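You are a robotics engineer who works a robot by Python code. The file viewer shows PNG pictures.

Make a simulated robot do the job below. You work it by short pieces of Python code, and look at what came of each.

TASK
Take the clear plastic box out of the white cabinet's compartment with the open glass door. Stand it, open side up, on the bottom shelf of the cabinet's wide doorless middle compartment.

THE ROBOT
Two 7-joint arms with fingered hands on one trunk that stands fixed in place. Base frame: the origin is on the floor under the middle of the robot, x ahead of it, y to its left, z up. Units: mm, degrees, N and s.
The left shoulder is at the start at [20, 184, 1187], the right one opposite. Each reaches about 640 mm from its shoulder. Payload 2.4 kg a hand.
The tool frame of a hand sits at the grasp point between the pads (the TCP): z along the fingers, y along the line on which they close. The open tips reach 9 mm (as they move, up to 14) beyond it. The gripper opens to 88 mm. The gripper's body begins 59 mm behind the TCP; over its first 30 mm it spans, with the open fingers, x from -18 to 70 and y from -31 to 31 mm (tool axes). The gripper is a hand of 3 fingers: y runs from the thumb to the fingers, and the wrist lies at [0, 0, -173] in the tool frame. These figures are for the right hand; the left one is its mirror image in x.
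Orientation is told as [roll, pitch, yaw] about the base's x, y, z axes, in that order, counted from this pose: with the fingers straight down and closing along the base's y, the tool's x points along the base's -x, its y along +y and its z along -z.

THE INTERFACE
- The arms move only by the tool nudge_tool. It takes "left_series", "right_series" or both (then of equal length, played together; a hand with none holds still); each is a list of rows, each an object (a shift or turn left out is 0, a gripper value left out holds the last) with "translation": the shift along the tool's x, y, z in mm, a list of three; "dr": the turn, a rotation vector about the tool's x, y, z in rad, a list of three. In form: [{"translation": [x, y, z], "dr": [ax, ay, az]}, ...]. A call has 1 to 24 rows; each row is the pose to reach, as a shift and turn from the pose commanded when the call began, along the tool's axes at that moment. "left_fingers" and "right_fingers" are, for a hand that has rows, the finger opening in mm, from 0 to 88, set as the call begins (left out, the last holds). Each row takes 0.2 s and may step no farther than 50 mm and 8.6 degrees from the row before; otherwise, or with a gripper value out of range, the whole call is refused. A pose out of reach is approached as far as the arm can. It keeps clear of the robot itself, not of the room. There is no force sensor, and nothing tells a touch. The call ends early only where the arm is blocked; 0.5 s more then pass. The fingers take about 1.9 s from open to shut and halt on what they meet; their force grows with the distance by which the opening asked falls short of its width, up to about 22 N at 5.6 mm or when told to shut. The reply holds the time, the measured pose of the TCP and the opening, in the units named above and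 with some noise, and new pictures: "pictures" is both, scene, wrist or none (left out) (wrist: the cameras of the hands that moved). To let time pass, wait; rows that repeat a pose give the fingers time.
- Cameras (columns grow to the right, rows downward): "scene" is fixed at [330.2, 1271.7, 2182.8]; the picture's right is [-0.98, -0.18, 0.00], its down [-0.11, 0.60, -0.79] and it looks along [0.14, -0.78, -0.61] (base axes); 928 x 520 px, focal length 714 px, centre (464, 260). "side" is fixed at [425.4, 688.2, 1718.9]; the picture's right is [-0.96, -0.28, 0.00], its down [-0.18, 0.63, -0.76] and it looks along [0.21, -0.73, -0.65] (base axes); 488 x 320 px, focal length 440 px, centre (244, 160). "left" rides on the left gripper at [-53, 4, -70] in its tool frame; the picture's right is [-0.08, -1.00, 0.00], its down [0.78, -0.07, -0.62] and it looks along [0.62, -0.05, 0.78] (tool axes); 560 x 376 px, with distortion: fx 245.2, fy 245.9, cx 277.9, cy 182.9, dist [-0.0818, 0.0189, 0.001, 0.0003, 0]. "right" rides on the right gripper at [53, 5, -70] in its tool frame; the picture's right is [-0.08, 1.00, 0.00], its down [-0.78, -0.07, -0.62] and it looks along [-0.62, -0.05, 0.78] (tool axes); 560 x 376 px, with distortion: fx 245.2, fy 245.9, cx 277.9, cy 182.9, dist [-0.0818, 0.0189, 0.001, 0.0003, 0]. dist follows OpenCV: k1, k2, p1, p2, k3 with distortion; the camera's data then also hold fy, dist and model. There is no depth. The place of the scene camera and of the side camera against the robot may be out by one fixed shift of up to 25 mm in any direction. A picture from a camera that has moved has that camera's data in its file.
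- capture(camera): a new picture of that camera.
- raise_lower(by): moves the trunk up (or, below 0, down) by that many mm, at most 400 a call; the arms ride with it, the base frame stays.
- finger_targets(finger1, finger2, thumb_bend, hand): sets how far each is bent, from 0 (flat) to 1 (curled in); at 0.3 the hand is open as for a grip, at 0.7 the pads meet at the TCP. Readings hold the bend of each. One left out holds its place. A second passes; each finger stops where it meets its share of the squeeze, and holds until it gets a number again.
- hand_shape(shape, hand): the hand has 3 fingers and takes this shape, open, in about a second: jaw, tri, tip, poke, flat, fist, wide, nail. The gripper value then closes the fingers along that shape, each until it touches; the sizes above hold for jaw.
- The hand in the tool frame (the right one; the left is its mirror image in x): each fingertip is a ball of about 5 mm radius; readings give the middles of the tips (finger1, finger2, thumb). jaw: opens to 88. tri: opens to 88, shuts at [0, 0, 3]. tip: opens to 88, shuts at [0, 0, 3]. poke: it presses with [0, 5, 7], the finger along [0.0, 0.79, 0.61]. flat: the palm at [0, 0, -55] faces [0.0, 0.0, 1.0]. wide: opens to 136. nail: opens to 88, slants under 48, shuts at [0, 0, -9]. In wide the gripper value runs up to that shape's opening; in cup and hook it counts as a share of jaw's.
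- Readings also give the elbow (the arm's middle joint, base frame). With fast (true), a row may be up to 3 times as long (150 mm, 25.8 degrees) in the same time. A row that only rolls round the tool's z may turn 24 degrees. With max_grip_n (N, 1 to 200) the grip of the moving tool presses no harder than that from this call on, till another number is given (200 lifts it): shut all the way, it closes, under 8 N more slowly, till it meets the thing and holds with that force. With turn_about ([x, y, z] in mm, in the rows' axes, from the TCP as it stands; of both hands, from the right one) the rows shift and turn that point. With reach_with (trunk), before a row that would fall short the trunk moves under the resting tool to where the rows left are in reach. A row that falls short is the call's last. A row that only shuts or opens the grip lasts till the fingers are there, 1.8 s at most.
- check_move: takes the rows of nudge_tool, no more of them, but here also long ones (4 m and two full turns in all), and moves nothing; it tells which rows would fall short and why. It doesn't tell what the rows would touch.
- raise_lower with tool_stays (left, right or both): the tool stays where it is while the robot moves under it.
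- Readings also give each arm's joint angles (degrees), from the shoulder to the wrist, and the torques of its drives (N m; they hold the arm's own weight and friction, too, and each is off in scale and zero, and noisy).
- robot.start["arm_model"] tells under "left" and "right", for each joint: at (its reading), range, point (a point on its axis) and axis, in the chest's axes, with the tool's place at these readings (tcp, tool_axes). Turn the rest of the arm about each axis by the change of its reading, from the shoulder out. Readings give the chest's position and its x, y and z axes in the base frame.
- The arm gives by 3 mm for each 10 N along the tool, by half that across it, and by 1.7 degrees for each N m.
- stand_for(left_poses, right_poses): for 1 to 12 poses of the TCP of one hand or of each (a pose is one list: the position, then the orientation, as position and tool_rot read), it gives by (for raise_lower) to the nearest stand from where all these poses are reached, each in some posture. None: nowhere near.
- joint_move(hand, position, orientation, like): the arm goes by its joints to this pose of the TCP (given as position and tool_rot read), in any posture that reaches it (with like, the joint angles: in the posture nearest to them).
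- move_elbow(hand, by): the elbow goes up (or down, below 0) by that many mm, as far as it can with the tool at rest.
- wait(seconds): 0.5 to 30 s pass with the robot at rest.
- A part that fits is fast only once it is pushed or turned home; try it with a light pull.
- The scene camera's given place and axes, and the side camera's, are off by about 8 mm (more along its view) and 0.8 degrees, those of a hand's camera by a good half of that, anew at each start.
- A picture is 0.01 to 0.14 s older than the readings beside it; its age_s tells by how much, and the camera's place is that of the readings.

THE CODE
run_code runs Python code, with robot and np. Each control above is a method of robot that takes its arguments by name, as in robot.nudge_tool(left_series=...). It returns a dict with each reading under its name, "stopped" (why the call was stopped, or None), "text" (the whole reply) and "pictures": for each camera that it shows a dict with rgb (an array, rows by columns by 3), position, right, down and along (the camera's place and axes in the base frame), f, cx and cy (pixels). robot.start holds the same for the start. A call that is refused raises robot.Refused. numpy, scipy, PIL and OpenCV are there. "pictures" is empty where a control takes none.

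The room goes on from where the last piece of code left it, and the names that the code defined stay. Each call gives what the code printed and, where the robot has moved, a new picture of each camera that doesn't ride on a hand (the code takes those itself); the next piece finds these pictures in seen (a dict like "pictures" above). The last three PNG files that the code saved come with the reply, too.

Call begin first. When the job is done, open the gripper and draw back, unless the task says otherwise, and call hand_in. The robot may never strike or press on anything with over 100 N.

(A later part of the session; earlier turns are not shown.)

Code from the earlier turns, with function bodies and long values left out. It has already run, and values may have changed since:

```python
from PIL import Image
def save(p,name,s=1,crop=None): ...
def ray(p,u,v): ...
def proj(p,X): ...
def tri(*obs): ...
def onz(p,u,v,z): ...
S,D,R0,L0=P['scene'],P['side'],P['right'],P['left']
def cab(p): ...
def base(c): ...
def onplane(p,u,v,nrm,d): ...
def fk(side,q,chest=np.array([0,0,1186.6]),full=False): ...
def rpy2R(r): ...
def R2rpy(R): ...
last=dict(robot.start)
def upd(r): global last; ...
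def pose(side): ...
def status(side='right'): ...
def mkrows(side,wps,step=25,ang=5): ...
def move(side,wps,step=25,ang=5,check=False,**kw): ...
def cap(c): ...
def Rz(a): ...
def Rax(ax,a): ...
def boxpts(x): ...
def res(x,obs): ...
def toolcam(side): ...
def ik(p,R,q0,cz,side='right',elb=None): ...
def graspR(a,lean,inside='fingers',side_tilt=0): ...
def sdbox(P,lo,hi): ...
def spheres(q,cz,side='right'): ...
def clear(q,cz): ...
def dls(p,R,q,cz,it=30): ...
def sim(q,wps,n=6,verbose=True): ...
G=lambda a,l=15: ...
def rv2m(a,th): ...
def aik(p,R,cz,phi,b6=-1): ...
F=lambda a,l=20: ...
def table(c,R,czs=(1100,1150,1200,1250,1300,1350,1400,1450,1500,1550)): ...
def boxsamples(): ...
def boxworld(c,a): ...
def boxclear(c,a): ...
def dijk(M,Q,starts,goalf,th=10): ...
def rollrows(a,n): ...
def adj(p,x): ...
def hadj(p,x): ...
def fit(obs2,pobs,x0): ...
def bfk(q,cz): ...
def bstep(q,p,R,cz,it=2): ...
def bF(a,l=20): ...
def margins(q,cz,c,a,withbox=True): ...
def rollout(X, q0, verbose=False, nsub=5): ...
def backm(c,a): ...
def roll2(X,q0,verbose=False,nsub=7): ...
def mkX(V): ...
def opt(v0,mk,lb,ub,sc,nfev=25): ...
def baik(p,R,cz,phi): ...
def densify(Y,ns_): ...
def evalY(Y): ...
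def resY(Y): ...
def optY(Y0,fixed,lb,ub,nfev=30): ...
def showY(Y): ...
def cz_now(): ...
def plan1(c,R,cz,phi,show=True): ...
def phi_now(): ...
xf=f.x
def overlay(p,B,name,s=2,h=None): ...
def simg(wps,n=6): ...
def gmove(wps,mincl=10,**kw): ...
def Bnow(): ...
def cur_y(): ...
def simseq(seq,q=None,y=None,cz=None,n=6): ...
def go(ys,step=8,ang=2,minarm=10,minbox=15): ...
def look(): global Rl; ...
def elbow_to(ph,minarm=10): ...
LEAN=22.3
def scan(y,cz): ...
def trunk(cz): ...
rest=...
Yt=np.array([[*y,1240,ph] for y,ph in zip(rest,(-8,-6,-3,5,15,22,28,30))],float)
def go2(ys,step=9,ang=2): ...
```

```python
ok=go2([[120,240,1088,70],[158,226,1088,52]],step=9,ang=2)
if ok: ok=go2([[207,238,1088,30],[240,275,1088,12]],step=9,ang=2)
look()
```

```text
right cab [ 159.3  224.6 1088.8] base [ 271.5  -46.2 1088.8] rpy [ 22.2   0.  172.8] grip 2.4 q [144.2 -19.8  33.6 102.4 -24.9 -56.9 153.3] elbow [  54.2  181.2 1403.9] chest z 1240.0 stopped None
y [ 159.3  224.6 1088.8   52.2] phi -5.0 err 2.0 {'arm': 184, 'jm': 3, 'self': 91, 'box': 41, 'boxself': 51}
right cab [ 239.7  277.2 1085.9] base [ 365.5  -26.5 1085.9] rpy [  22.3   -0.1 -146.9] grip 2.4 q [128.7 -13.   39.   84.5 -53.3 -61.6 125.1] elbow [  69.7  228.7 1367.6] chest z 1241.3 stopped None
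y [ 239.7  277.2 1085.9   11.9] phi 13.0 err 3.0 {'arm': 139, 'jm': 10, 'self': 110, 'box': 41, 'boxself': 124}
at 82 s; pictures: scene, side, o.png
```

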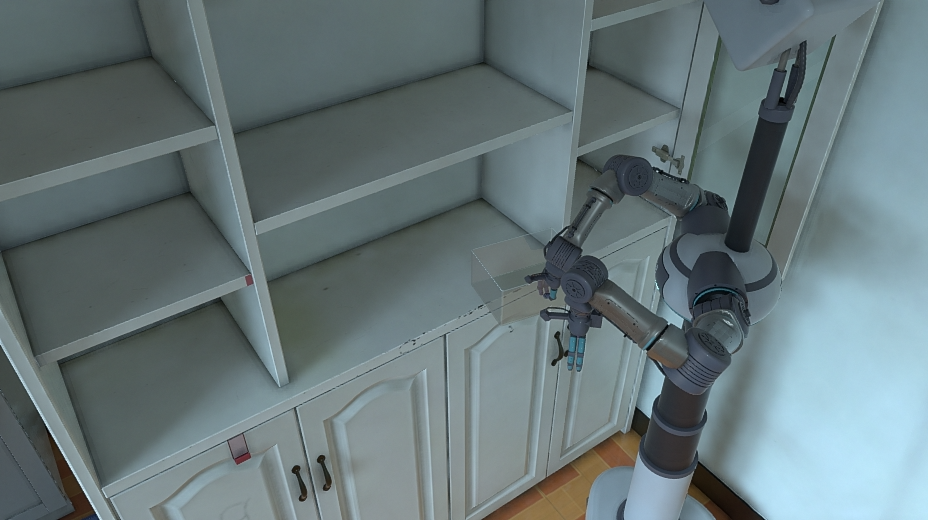

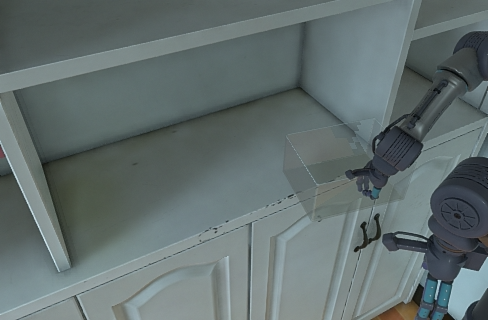

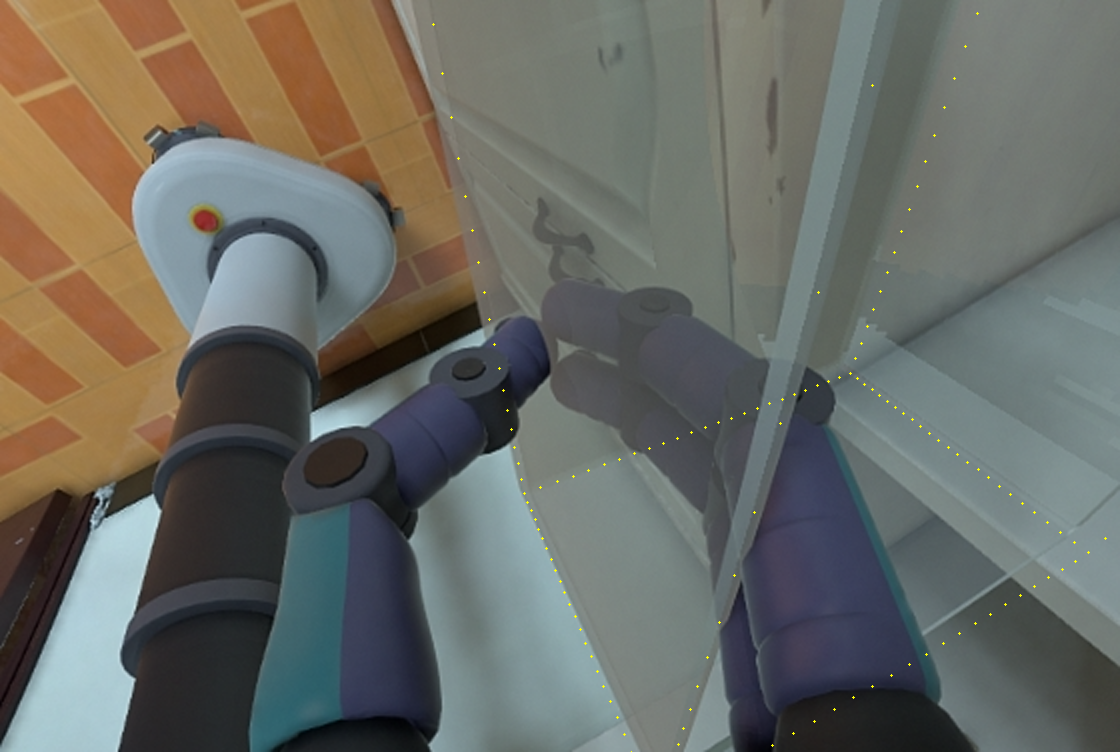

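```python
LEAN=23
ok=go([[240,340,1088,3],[225,495,1082,0]],step=10,ang=2)
look();Dn=cap('side');save(Dn,'d.png',5,(230,50,430,230))
```

```text
[ 240.  340. 1088.    3.] 1241 [126.  -5.  35.  82. -60. -58. 110.] [  54.  264. 1363.] phi 18.0 {'arm': 104, 'jm': 11, 'self': 113, 'box': 42, 'boxself': 124}
[ 225.  495. 1082.    0.] 1241 [108.   7.  34.  46. -60. -62.  74.] [  38.  321. 1297.] phi 32.0 {'arm': 51, 'jm': 21, 'self': 138, 'box': 60, 'boxself': 126}
right cab [ 221.3  495.7 1083.3] base [ 507.  -194.  1083.3] rpy [  23.     0.1 -134.8] grip 2.4 q [109.9   7.5  32.3  48.7 -59.1 -60.8  74.6] elbow [  36.7  321.2 1299.2] chest z 1241.5 stopped None
y [ 221.3  495.7 1083.3   -0.2] phi 31.0 err 4.0 [[8.1, 1.8, 2.4], [-8.1, 1.4, 1.4], [0.3, -8.0, 2.6]]
at 87 s; pictures: scene, side, o.png, d.png
```

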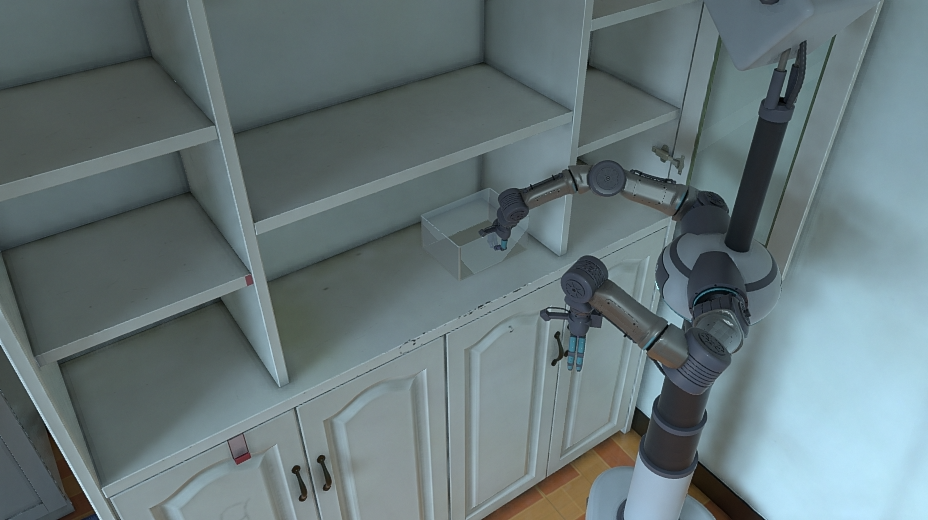

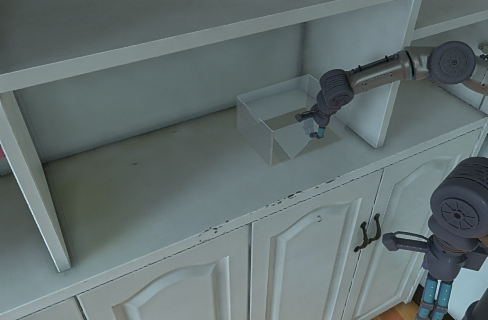

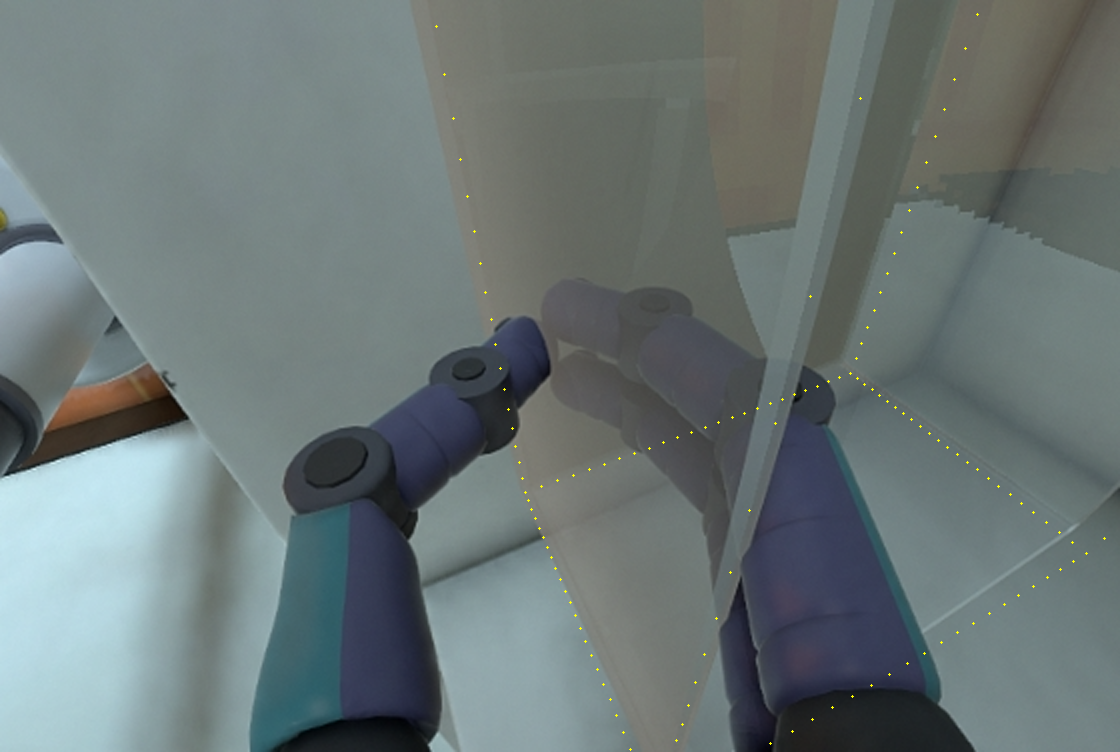

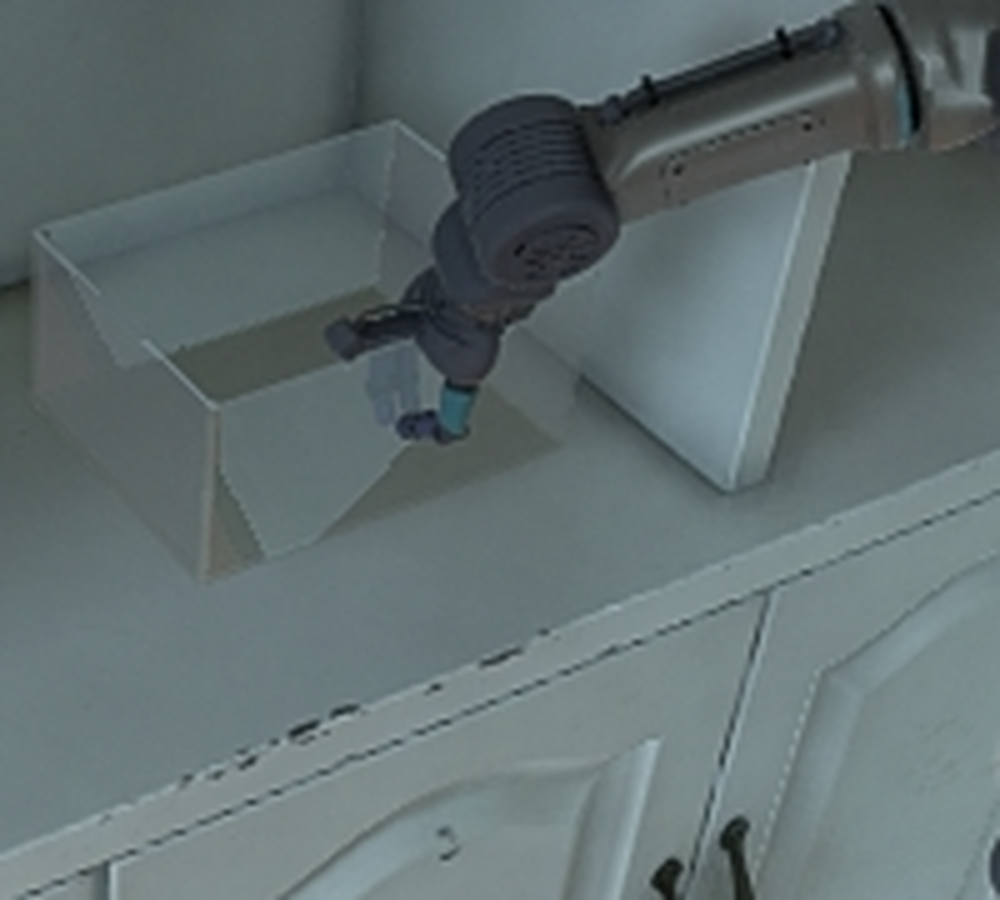

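```python
LEAN=22.3
ok=go2([[222,505,1074,0]],step=4)
Ra_=cap('right');print(last['right_joint torques'])
ok=go2([[222,505,1064,0]],step=1.5)
print(last['right_joint torques'])
look();save(Ra_,'a.png',2);Dn=cap('side');save(Dn,'d.png',5,(230,50,430,230))
```

```text
right cab [ 224.7  502.  1073.9] base [ 513.9 -196.1 1073.9] rpy [  22.5   -0.4 -135.4] grip 2.5 q [105.4   6.2  32.9  40.9 -57.9 -62.6  71. ] elbow [  44.9  321.2 1285.4] chest z 1241.5 stopped None
y [ 224.7  502.  1073.9    0.4] phi 32.0 err 4.0 {'arm': 51, 'jm': 29, 'self': 153, 'box': 59, 'boxself': 126}
[9.61, 0.28, 0.88, -2.17, -0.4, 0.15, 0.03]
right cab [ 222.   506.9 1064.9] base [ 515.4 -201.4 1064.9] rpy [  22.4    0.  -134.9] grip 2.4 q [104.4   6.8  32.6  41.  -58.  -60.9  70.5] elbow [  40.   319.8 1277.8] chest z 1241.5 stopped None
y [ 222.   506.9 1064.9   -0.1] phi 32.0 err 2.1 {'arm': 47, 'jm': 30, 'self': 154, 'box': 57, 'boxself': 129}
[8.49, -0.55, 0.88, -2.16, -0.24, 0.18, 0.04]
at 90 s; pictures: scene, side, o.png, a.png, d.png
```

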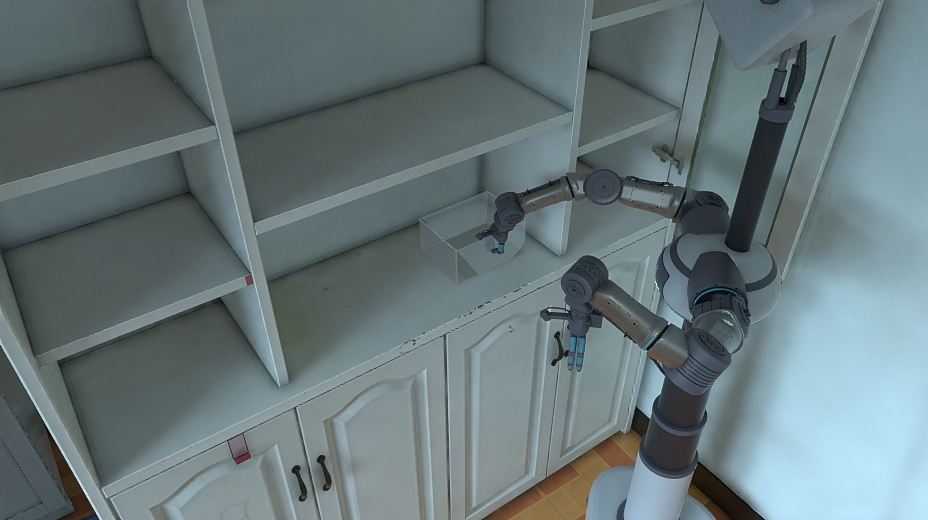

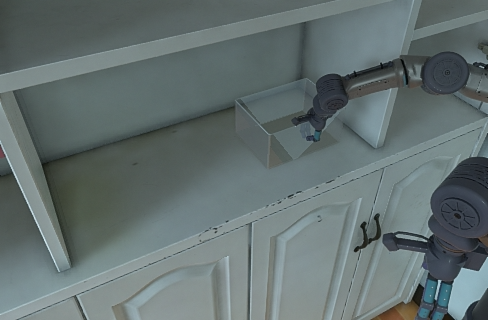

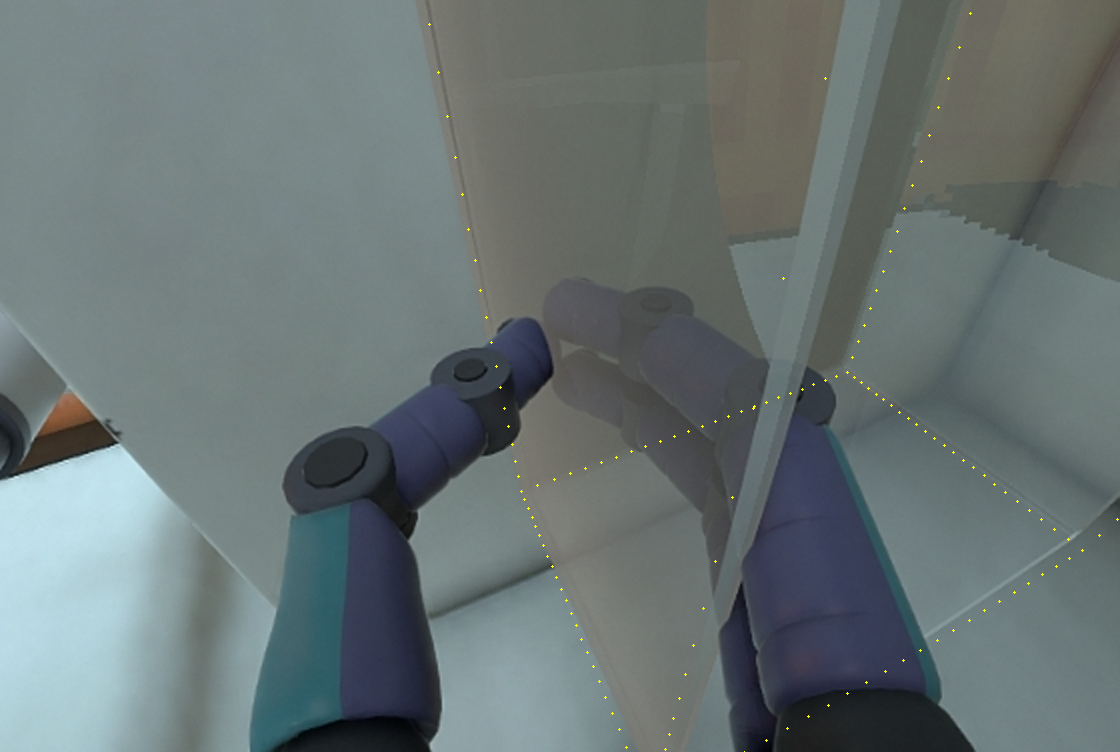

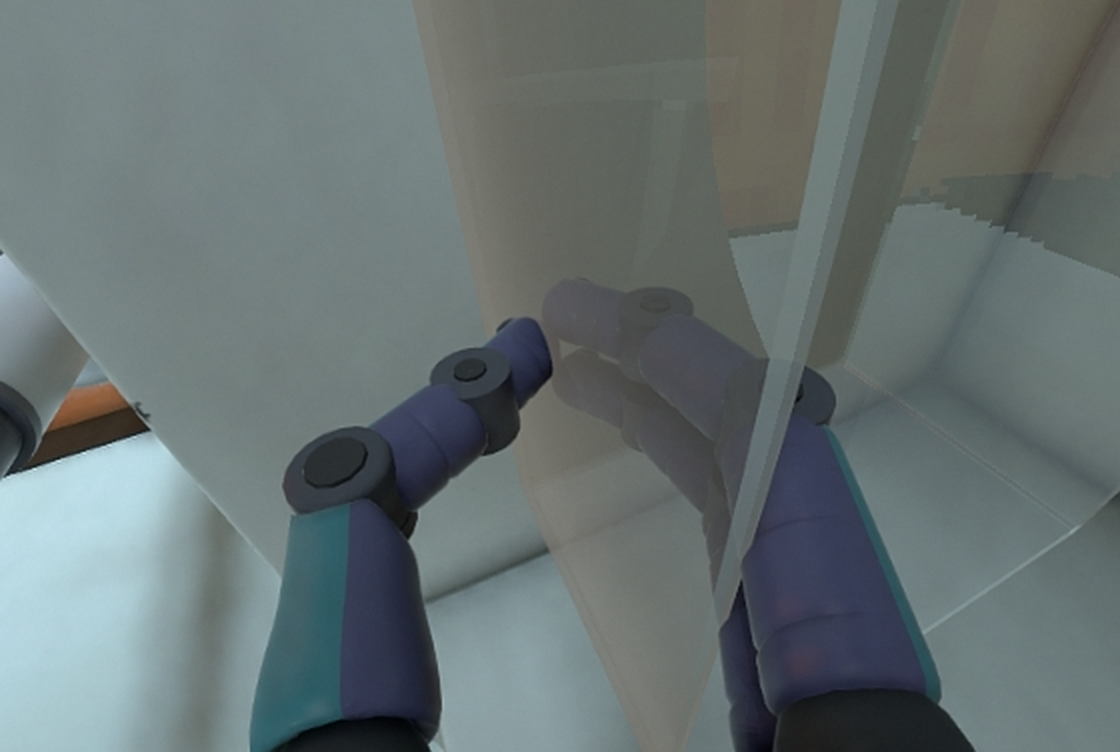

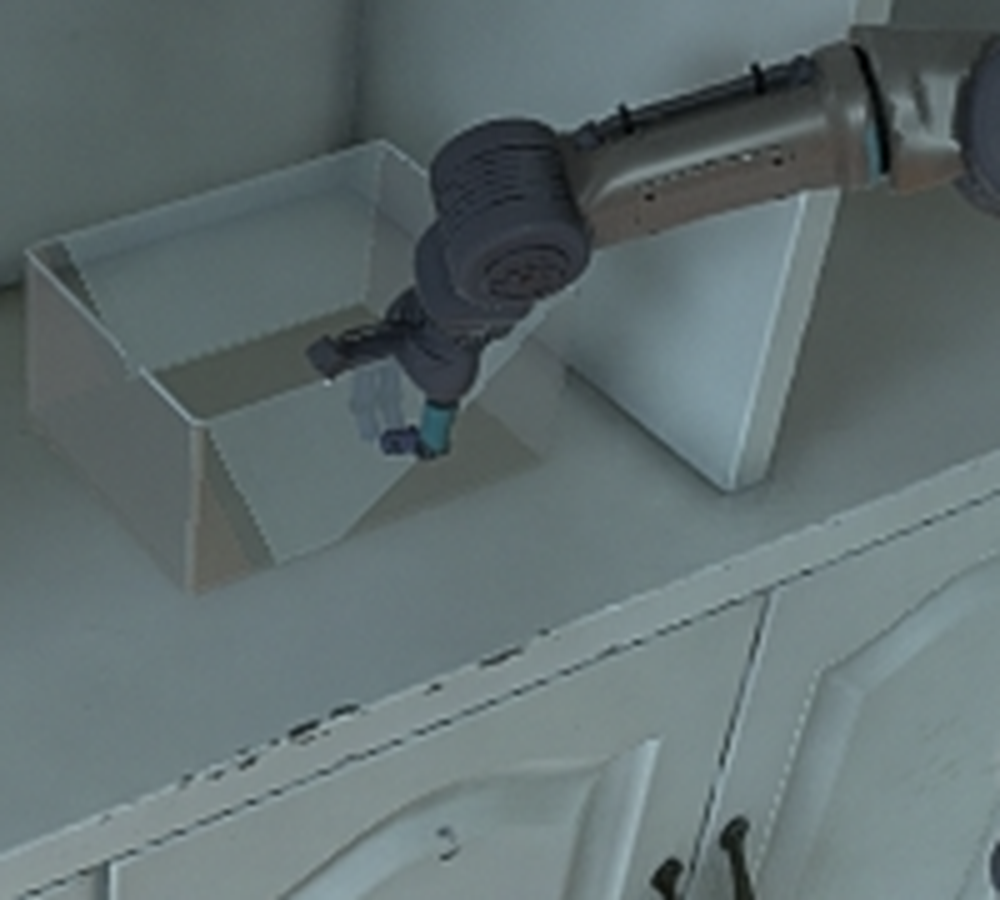

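```python
r=upd(robot.nudge_tool(right_series=[{'translation':[0,0,0]}]*5,right_fingers=20))
r=upd(robot.nudge_tool(right_series=[{'translation':[0,0,0]}]*6,right_fingers=70));status()
look()
c=cab(pose('right')[0])
r=gmove([(base([c[0],c[1]-2,1110]),F(0,LEAN)),(base([c[0]-5,c[1]-8,1160]),F(0,26))],step=8)
Rb_=cap('right');save(Rb_,'a.png',2)
```

```text
right cab [ 222.4  506.9 1064.5] base [ 515.7 -201.2 1064.5] rpy [  22.     0.4 -135. ] grip 69.8 q [104.1   7.   32.9  40.3 -57.6 -61.   69.9] elbow [  39.9  325.6 1277.7] chest z 1241.5 stopped None
sim (33, 'wrist', 'shelfM', 31) jm 30 [119.   8.  33.  48. -58. -68.  71.] [  26.  312. 1339.]
right cab [ 217.   497.3 1158.9] base [ 505.1 -198.2 1158.9] rpy [  26.1   -0.3 -134.9] grip 69.8 q [118.9   8.3  34.6  49.2 -59.9 -68.8  71.9] elbow [  24.5  313.8 1338.1] chest z 1240.2 stopped None
at 98 s; pictures: scene, side, o.png, a.png
```

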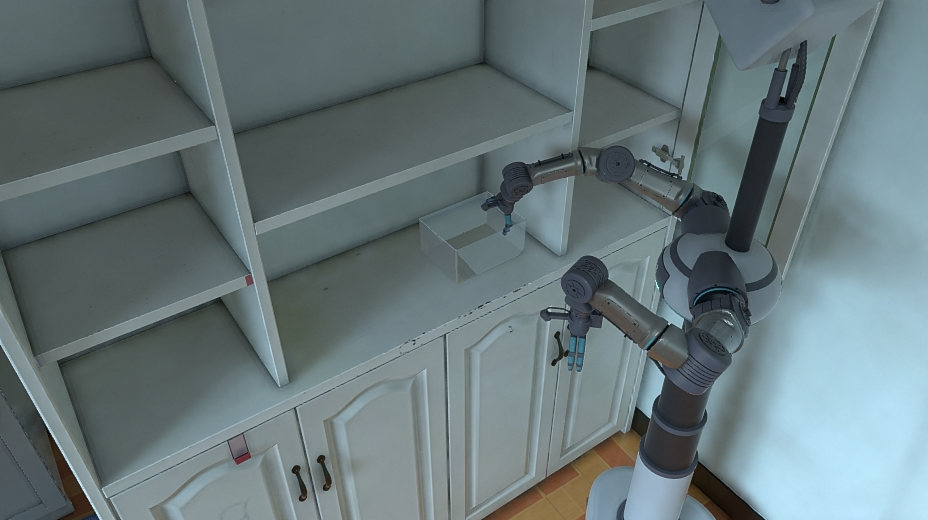

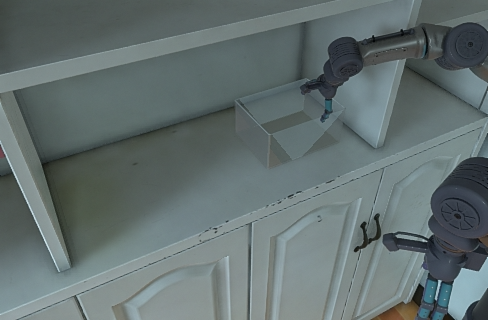

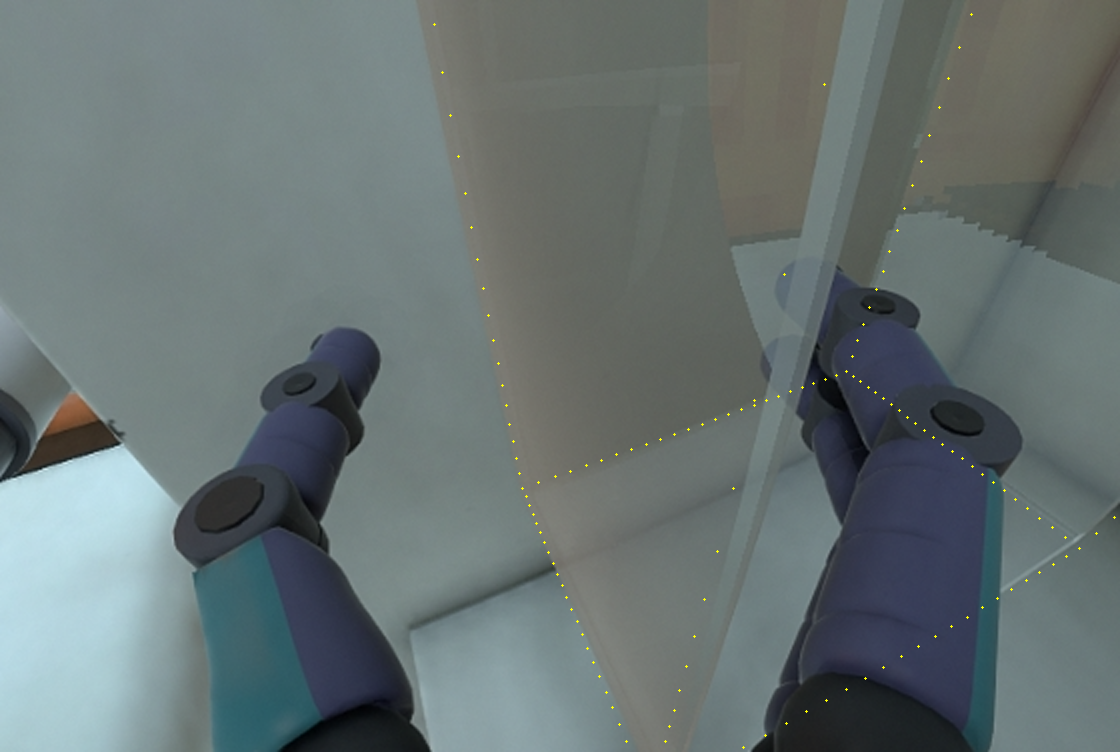

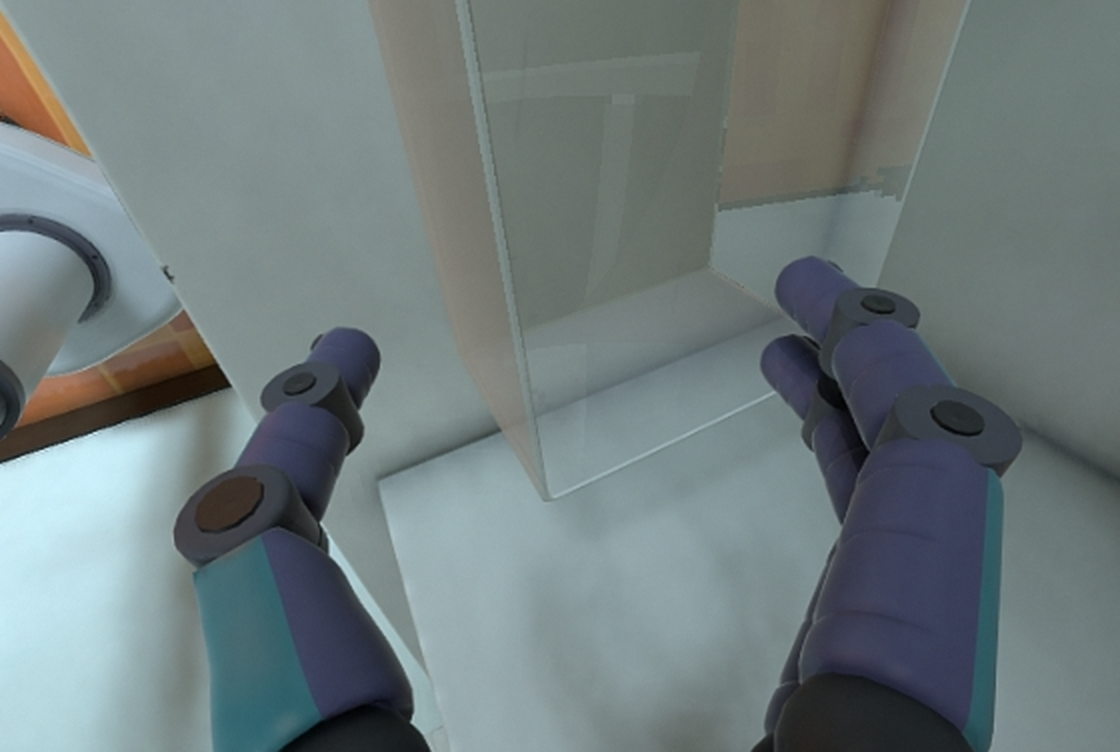

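```python
r=gmove([(base([215,400,1165]),F(0,26)),(base([215,300,1165]),F(0,22))],step=15)
r=upd(robot.wait(seconds=2))
Rc_=cap('right');save(Rc_,'a.png',2)
Dn=cap('side');save(Dn,'d.png',5,(200,40,420,220))
print('FRT',cab(onz(hadj(Rb_,xf[7:13]),274,250,1111.7)),'BRB',cab(onz(hadj(Rb_,xf[7:13]),354,133,1003.3)),'divider',cab(onz(hadj(Rb_,xf[7:13]),189,240,1003.3)))
Sn=cap('scene');a=np.hstack([np.asarray(S['rgb'])[0:330,660:928],np.asarray(Sn['rgb'])[0:330,660:928]]);Image.fromarray(a.astype(np.uint8)).resize((1072,660)).save('s.png')
```

```text
sim (34, 'wrist', 'shelfM', 32) jm 23 [142.  -0.  43.  93. -54. -65. 108.] [  12.  247. 1416.]
right cab [ 215.2  300.9 1165. ] base [ 364.9  -60.6 1165. ] rpy [  22.1    0.2 -134.8] grip 69.8 q [141.6   0.4  43.3  93.9 -54.2 -64.8 108.6] elbow [   9.1  248.4 1416.3] chest z 1240.8 stopped None
FRT [ 108.9  505.9 1111.7] BRB [ 112.   672.8 1003.3] divider [  42.9  437.4 1003.3]
at 103 s; pictures: scene, side, a.png, d.png, s.png
```

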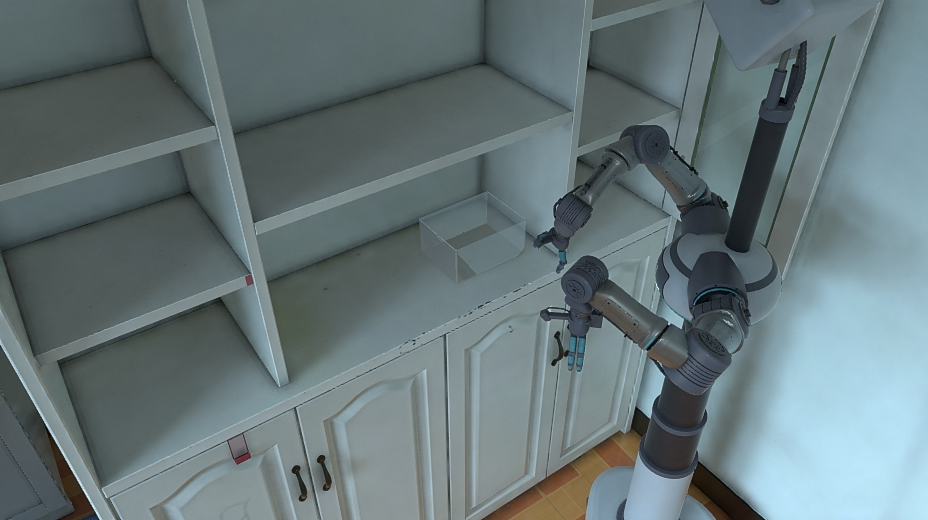

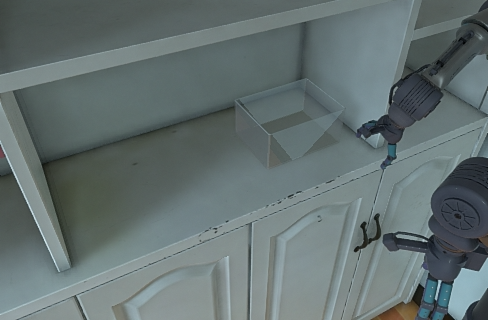

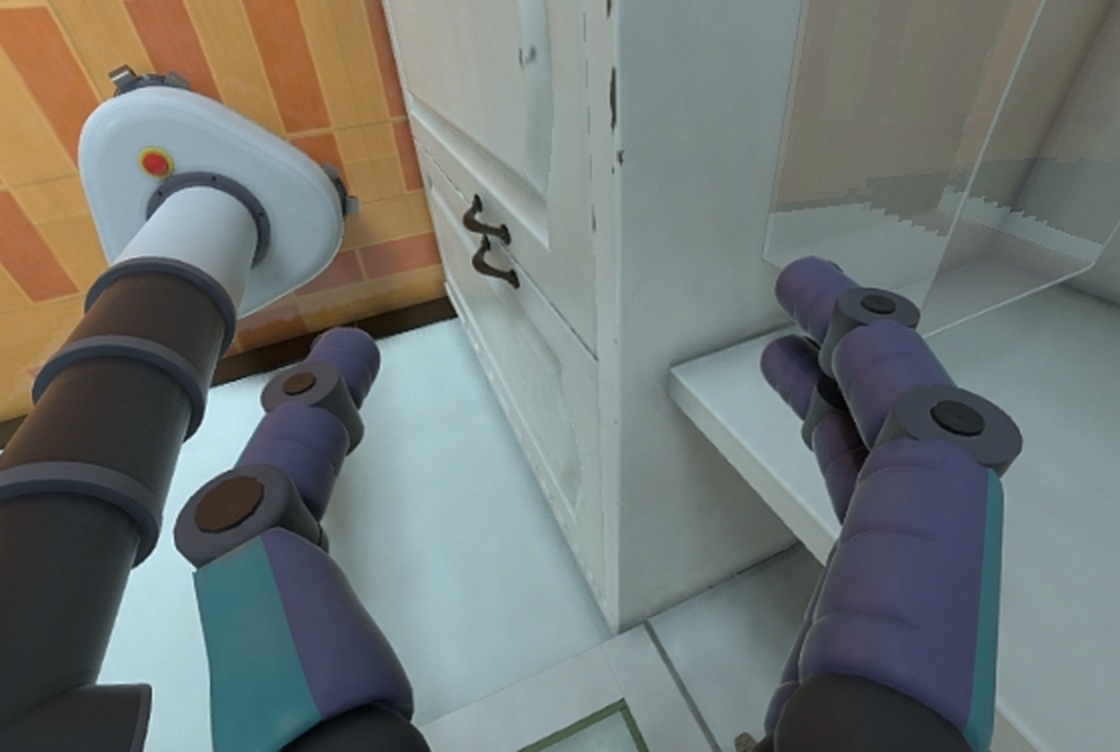

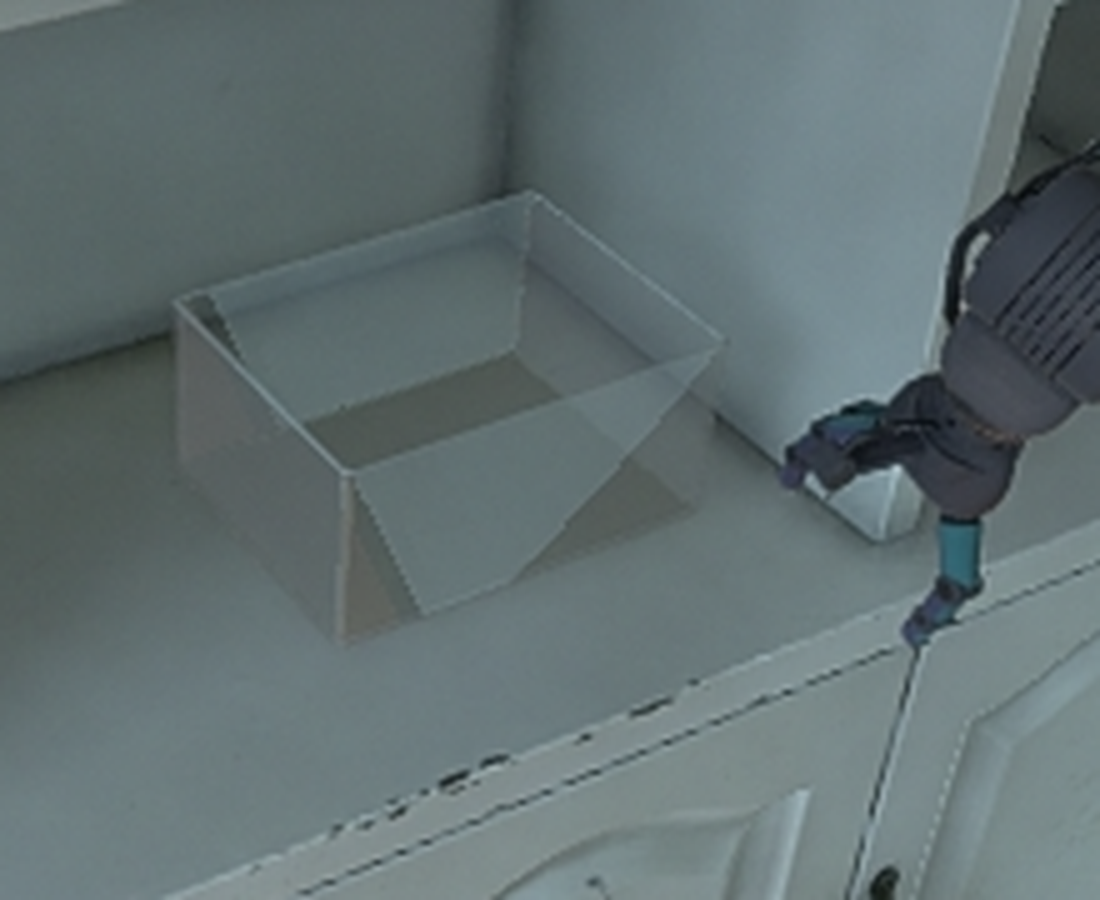

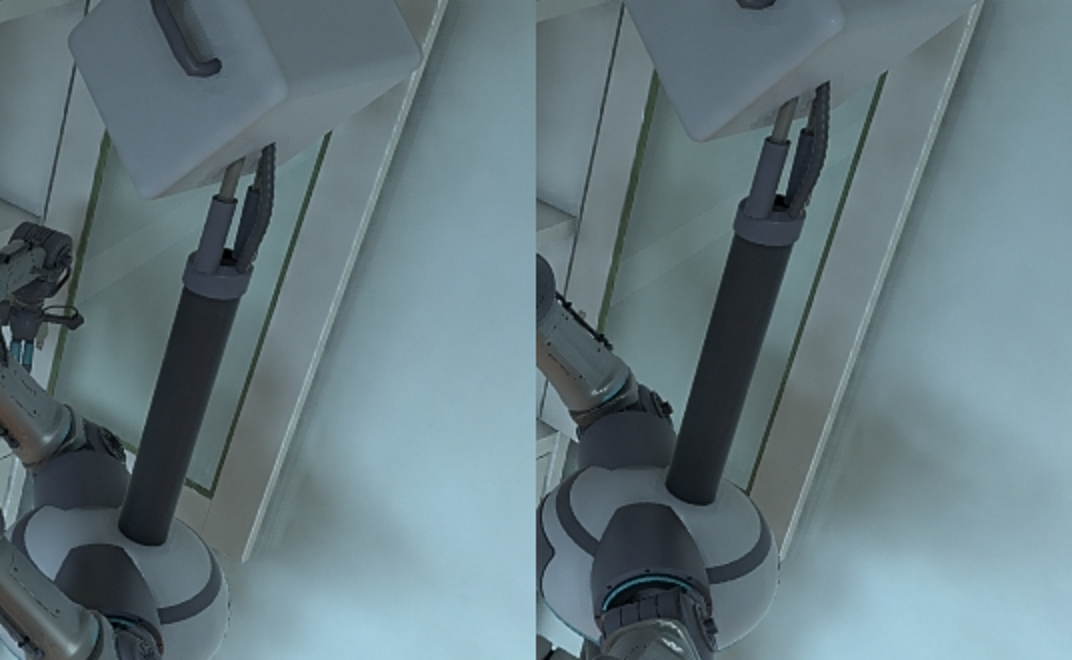

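Request:
hand_in()

```text
Handed in.
```

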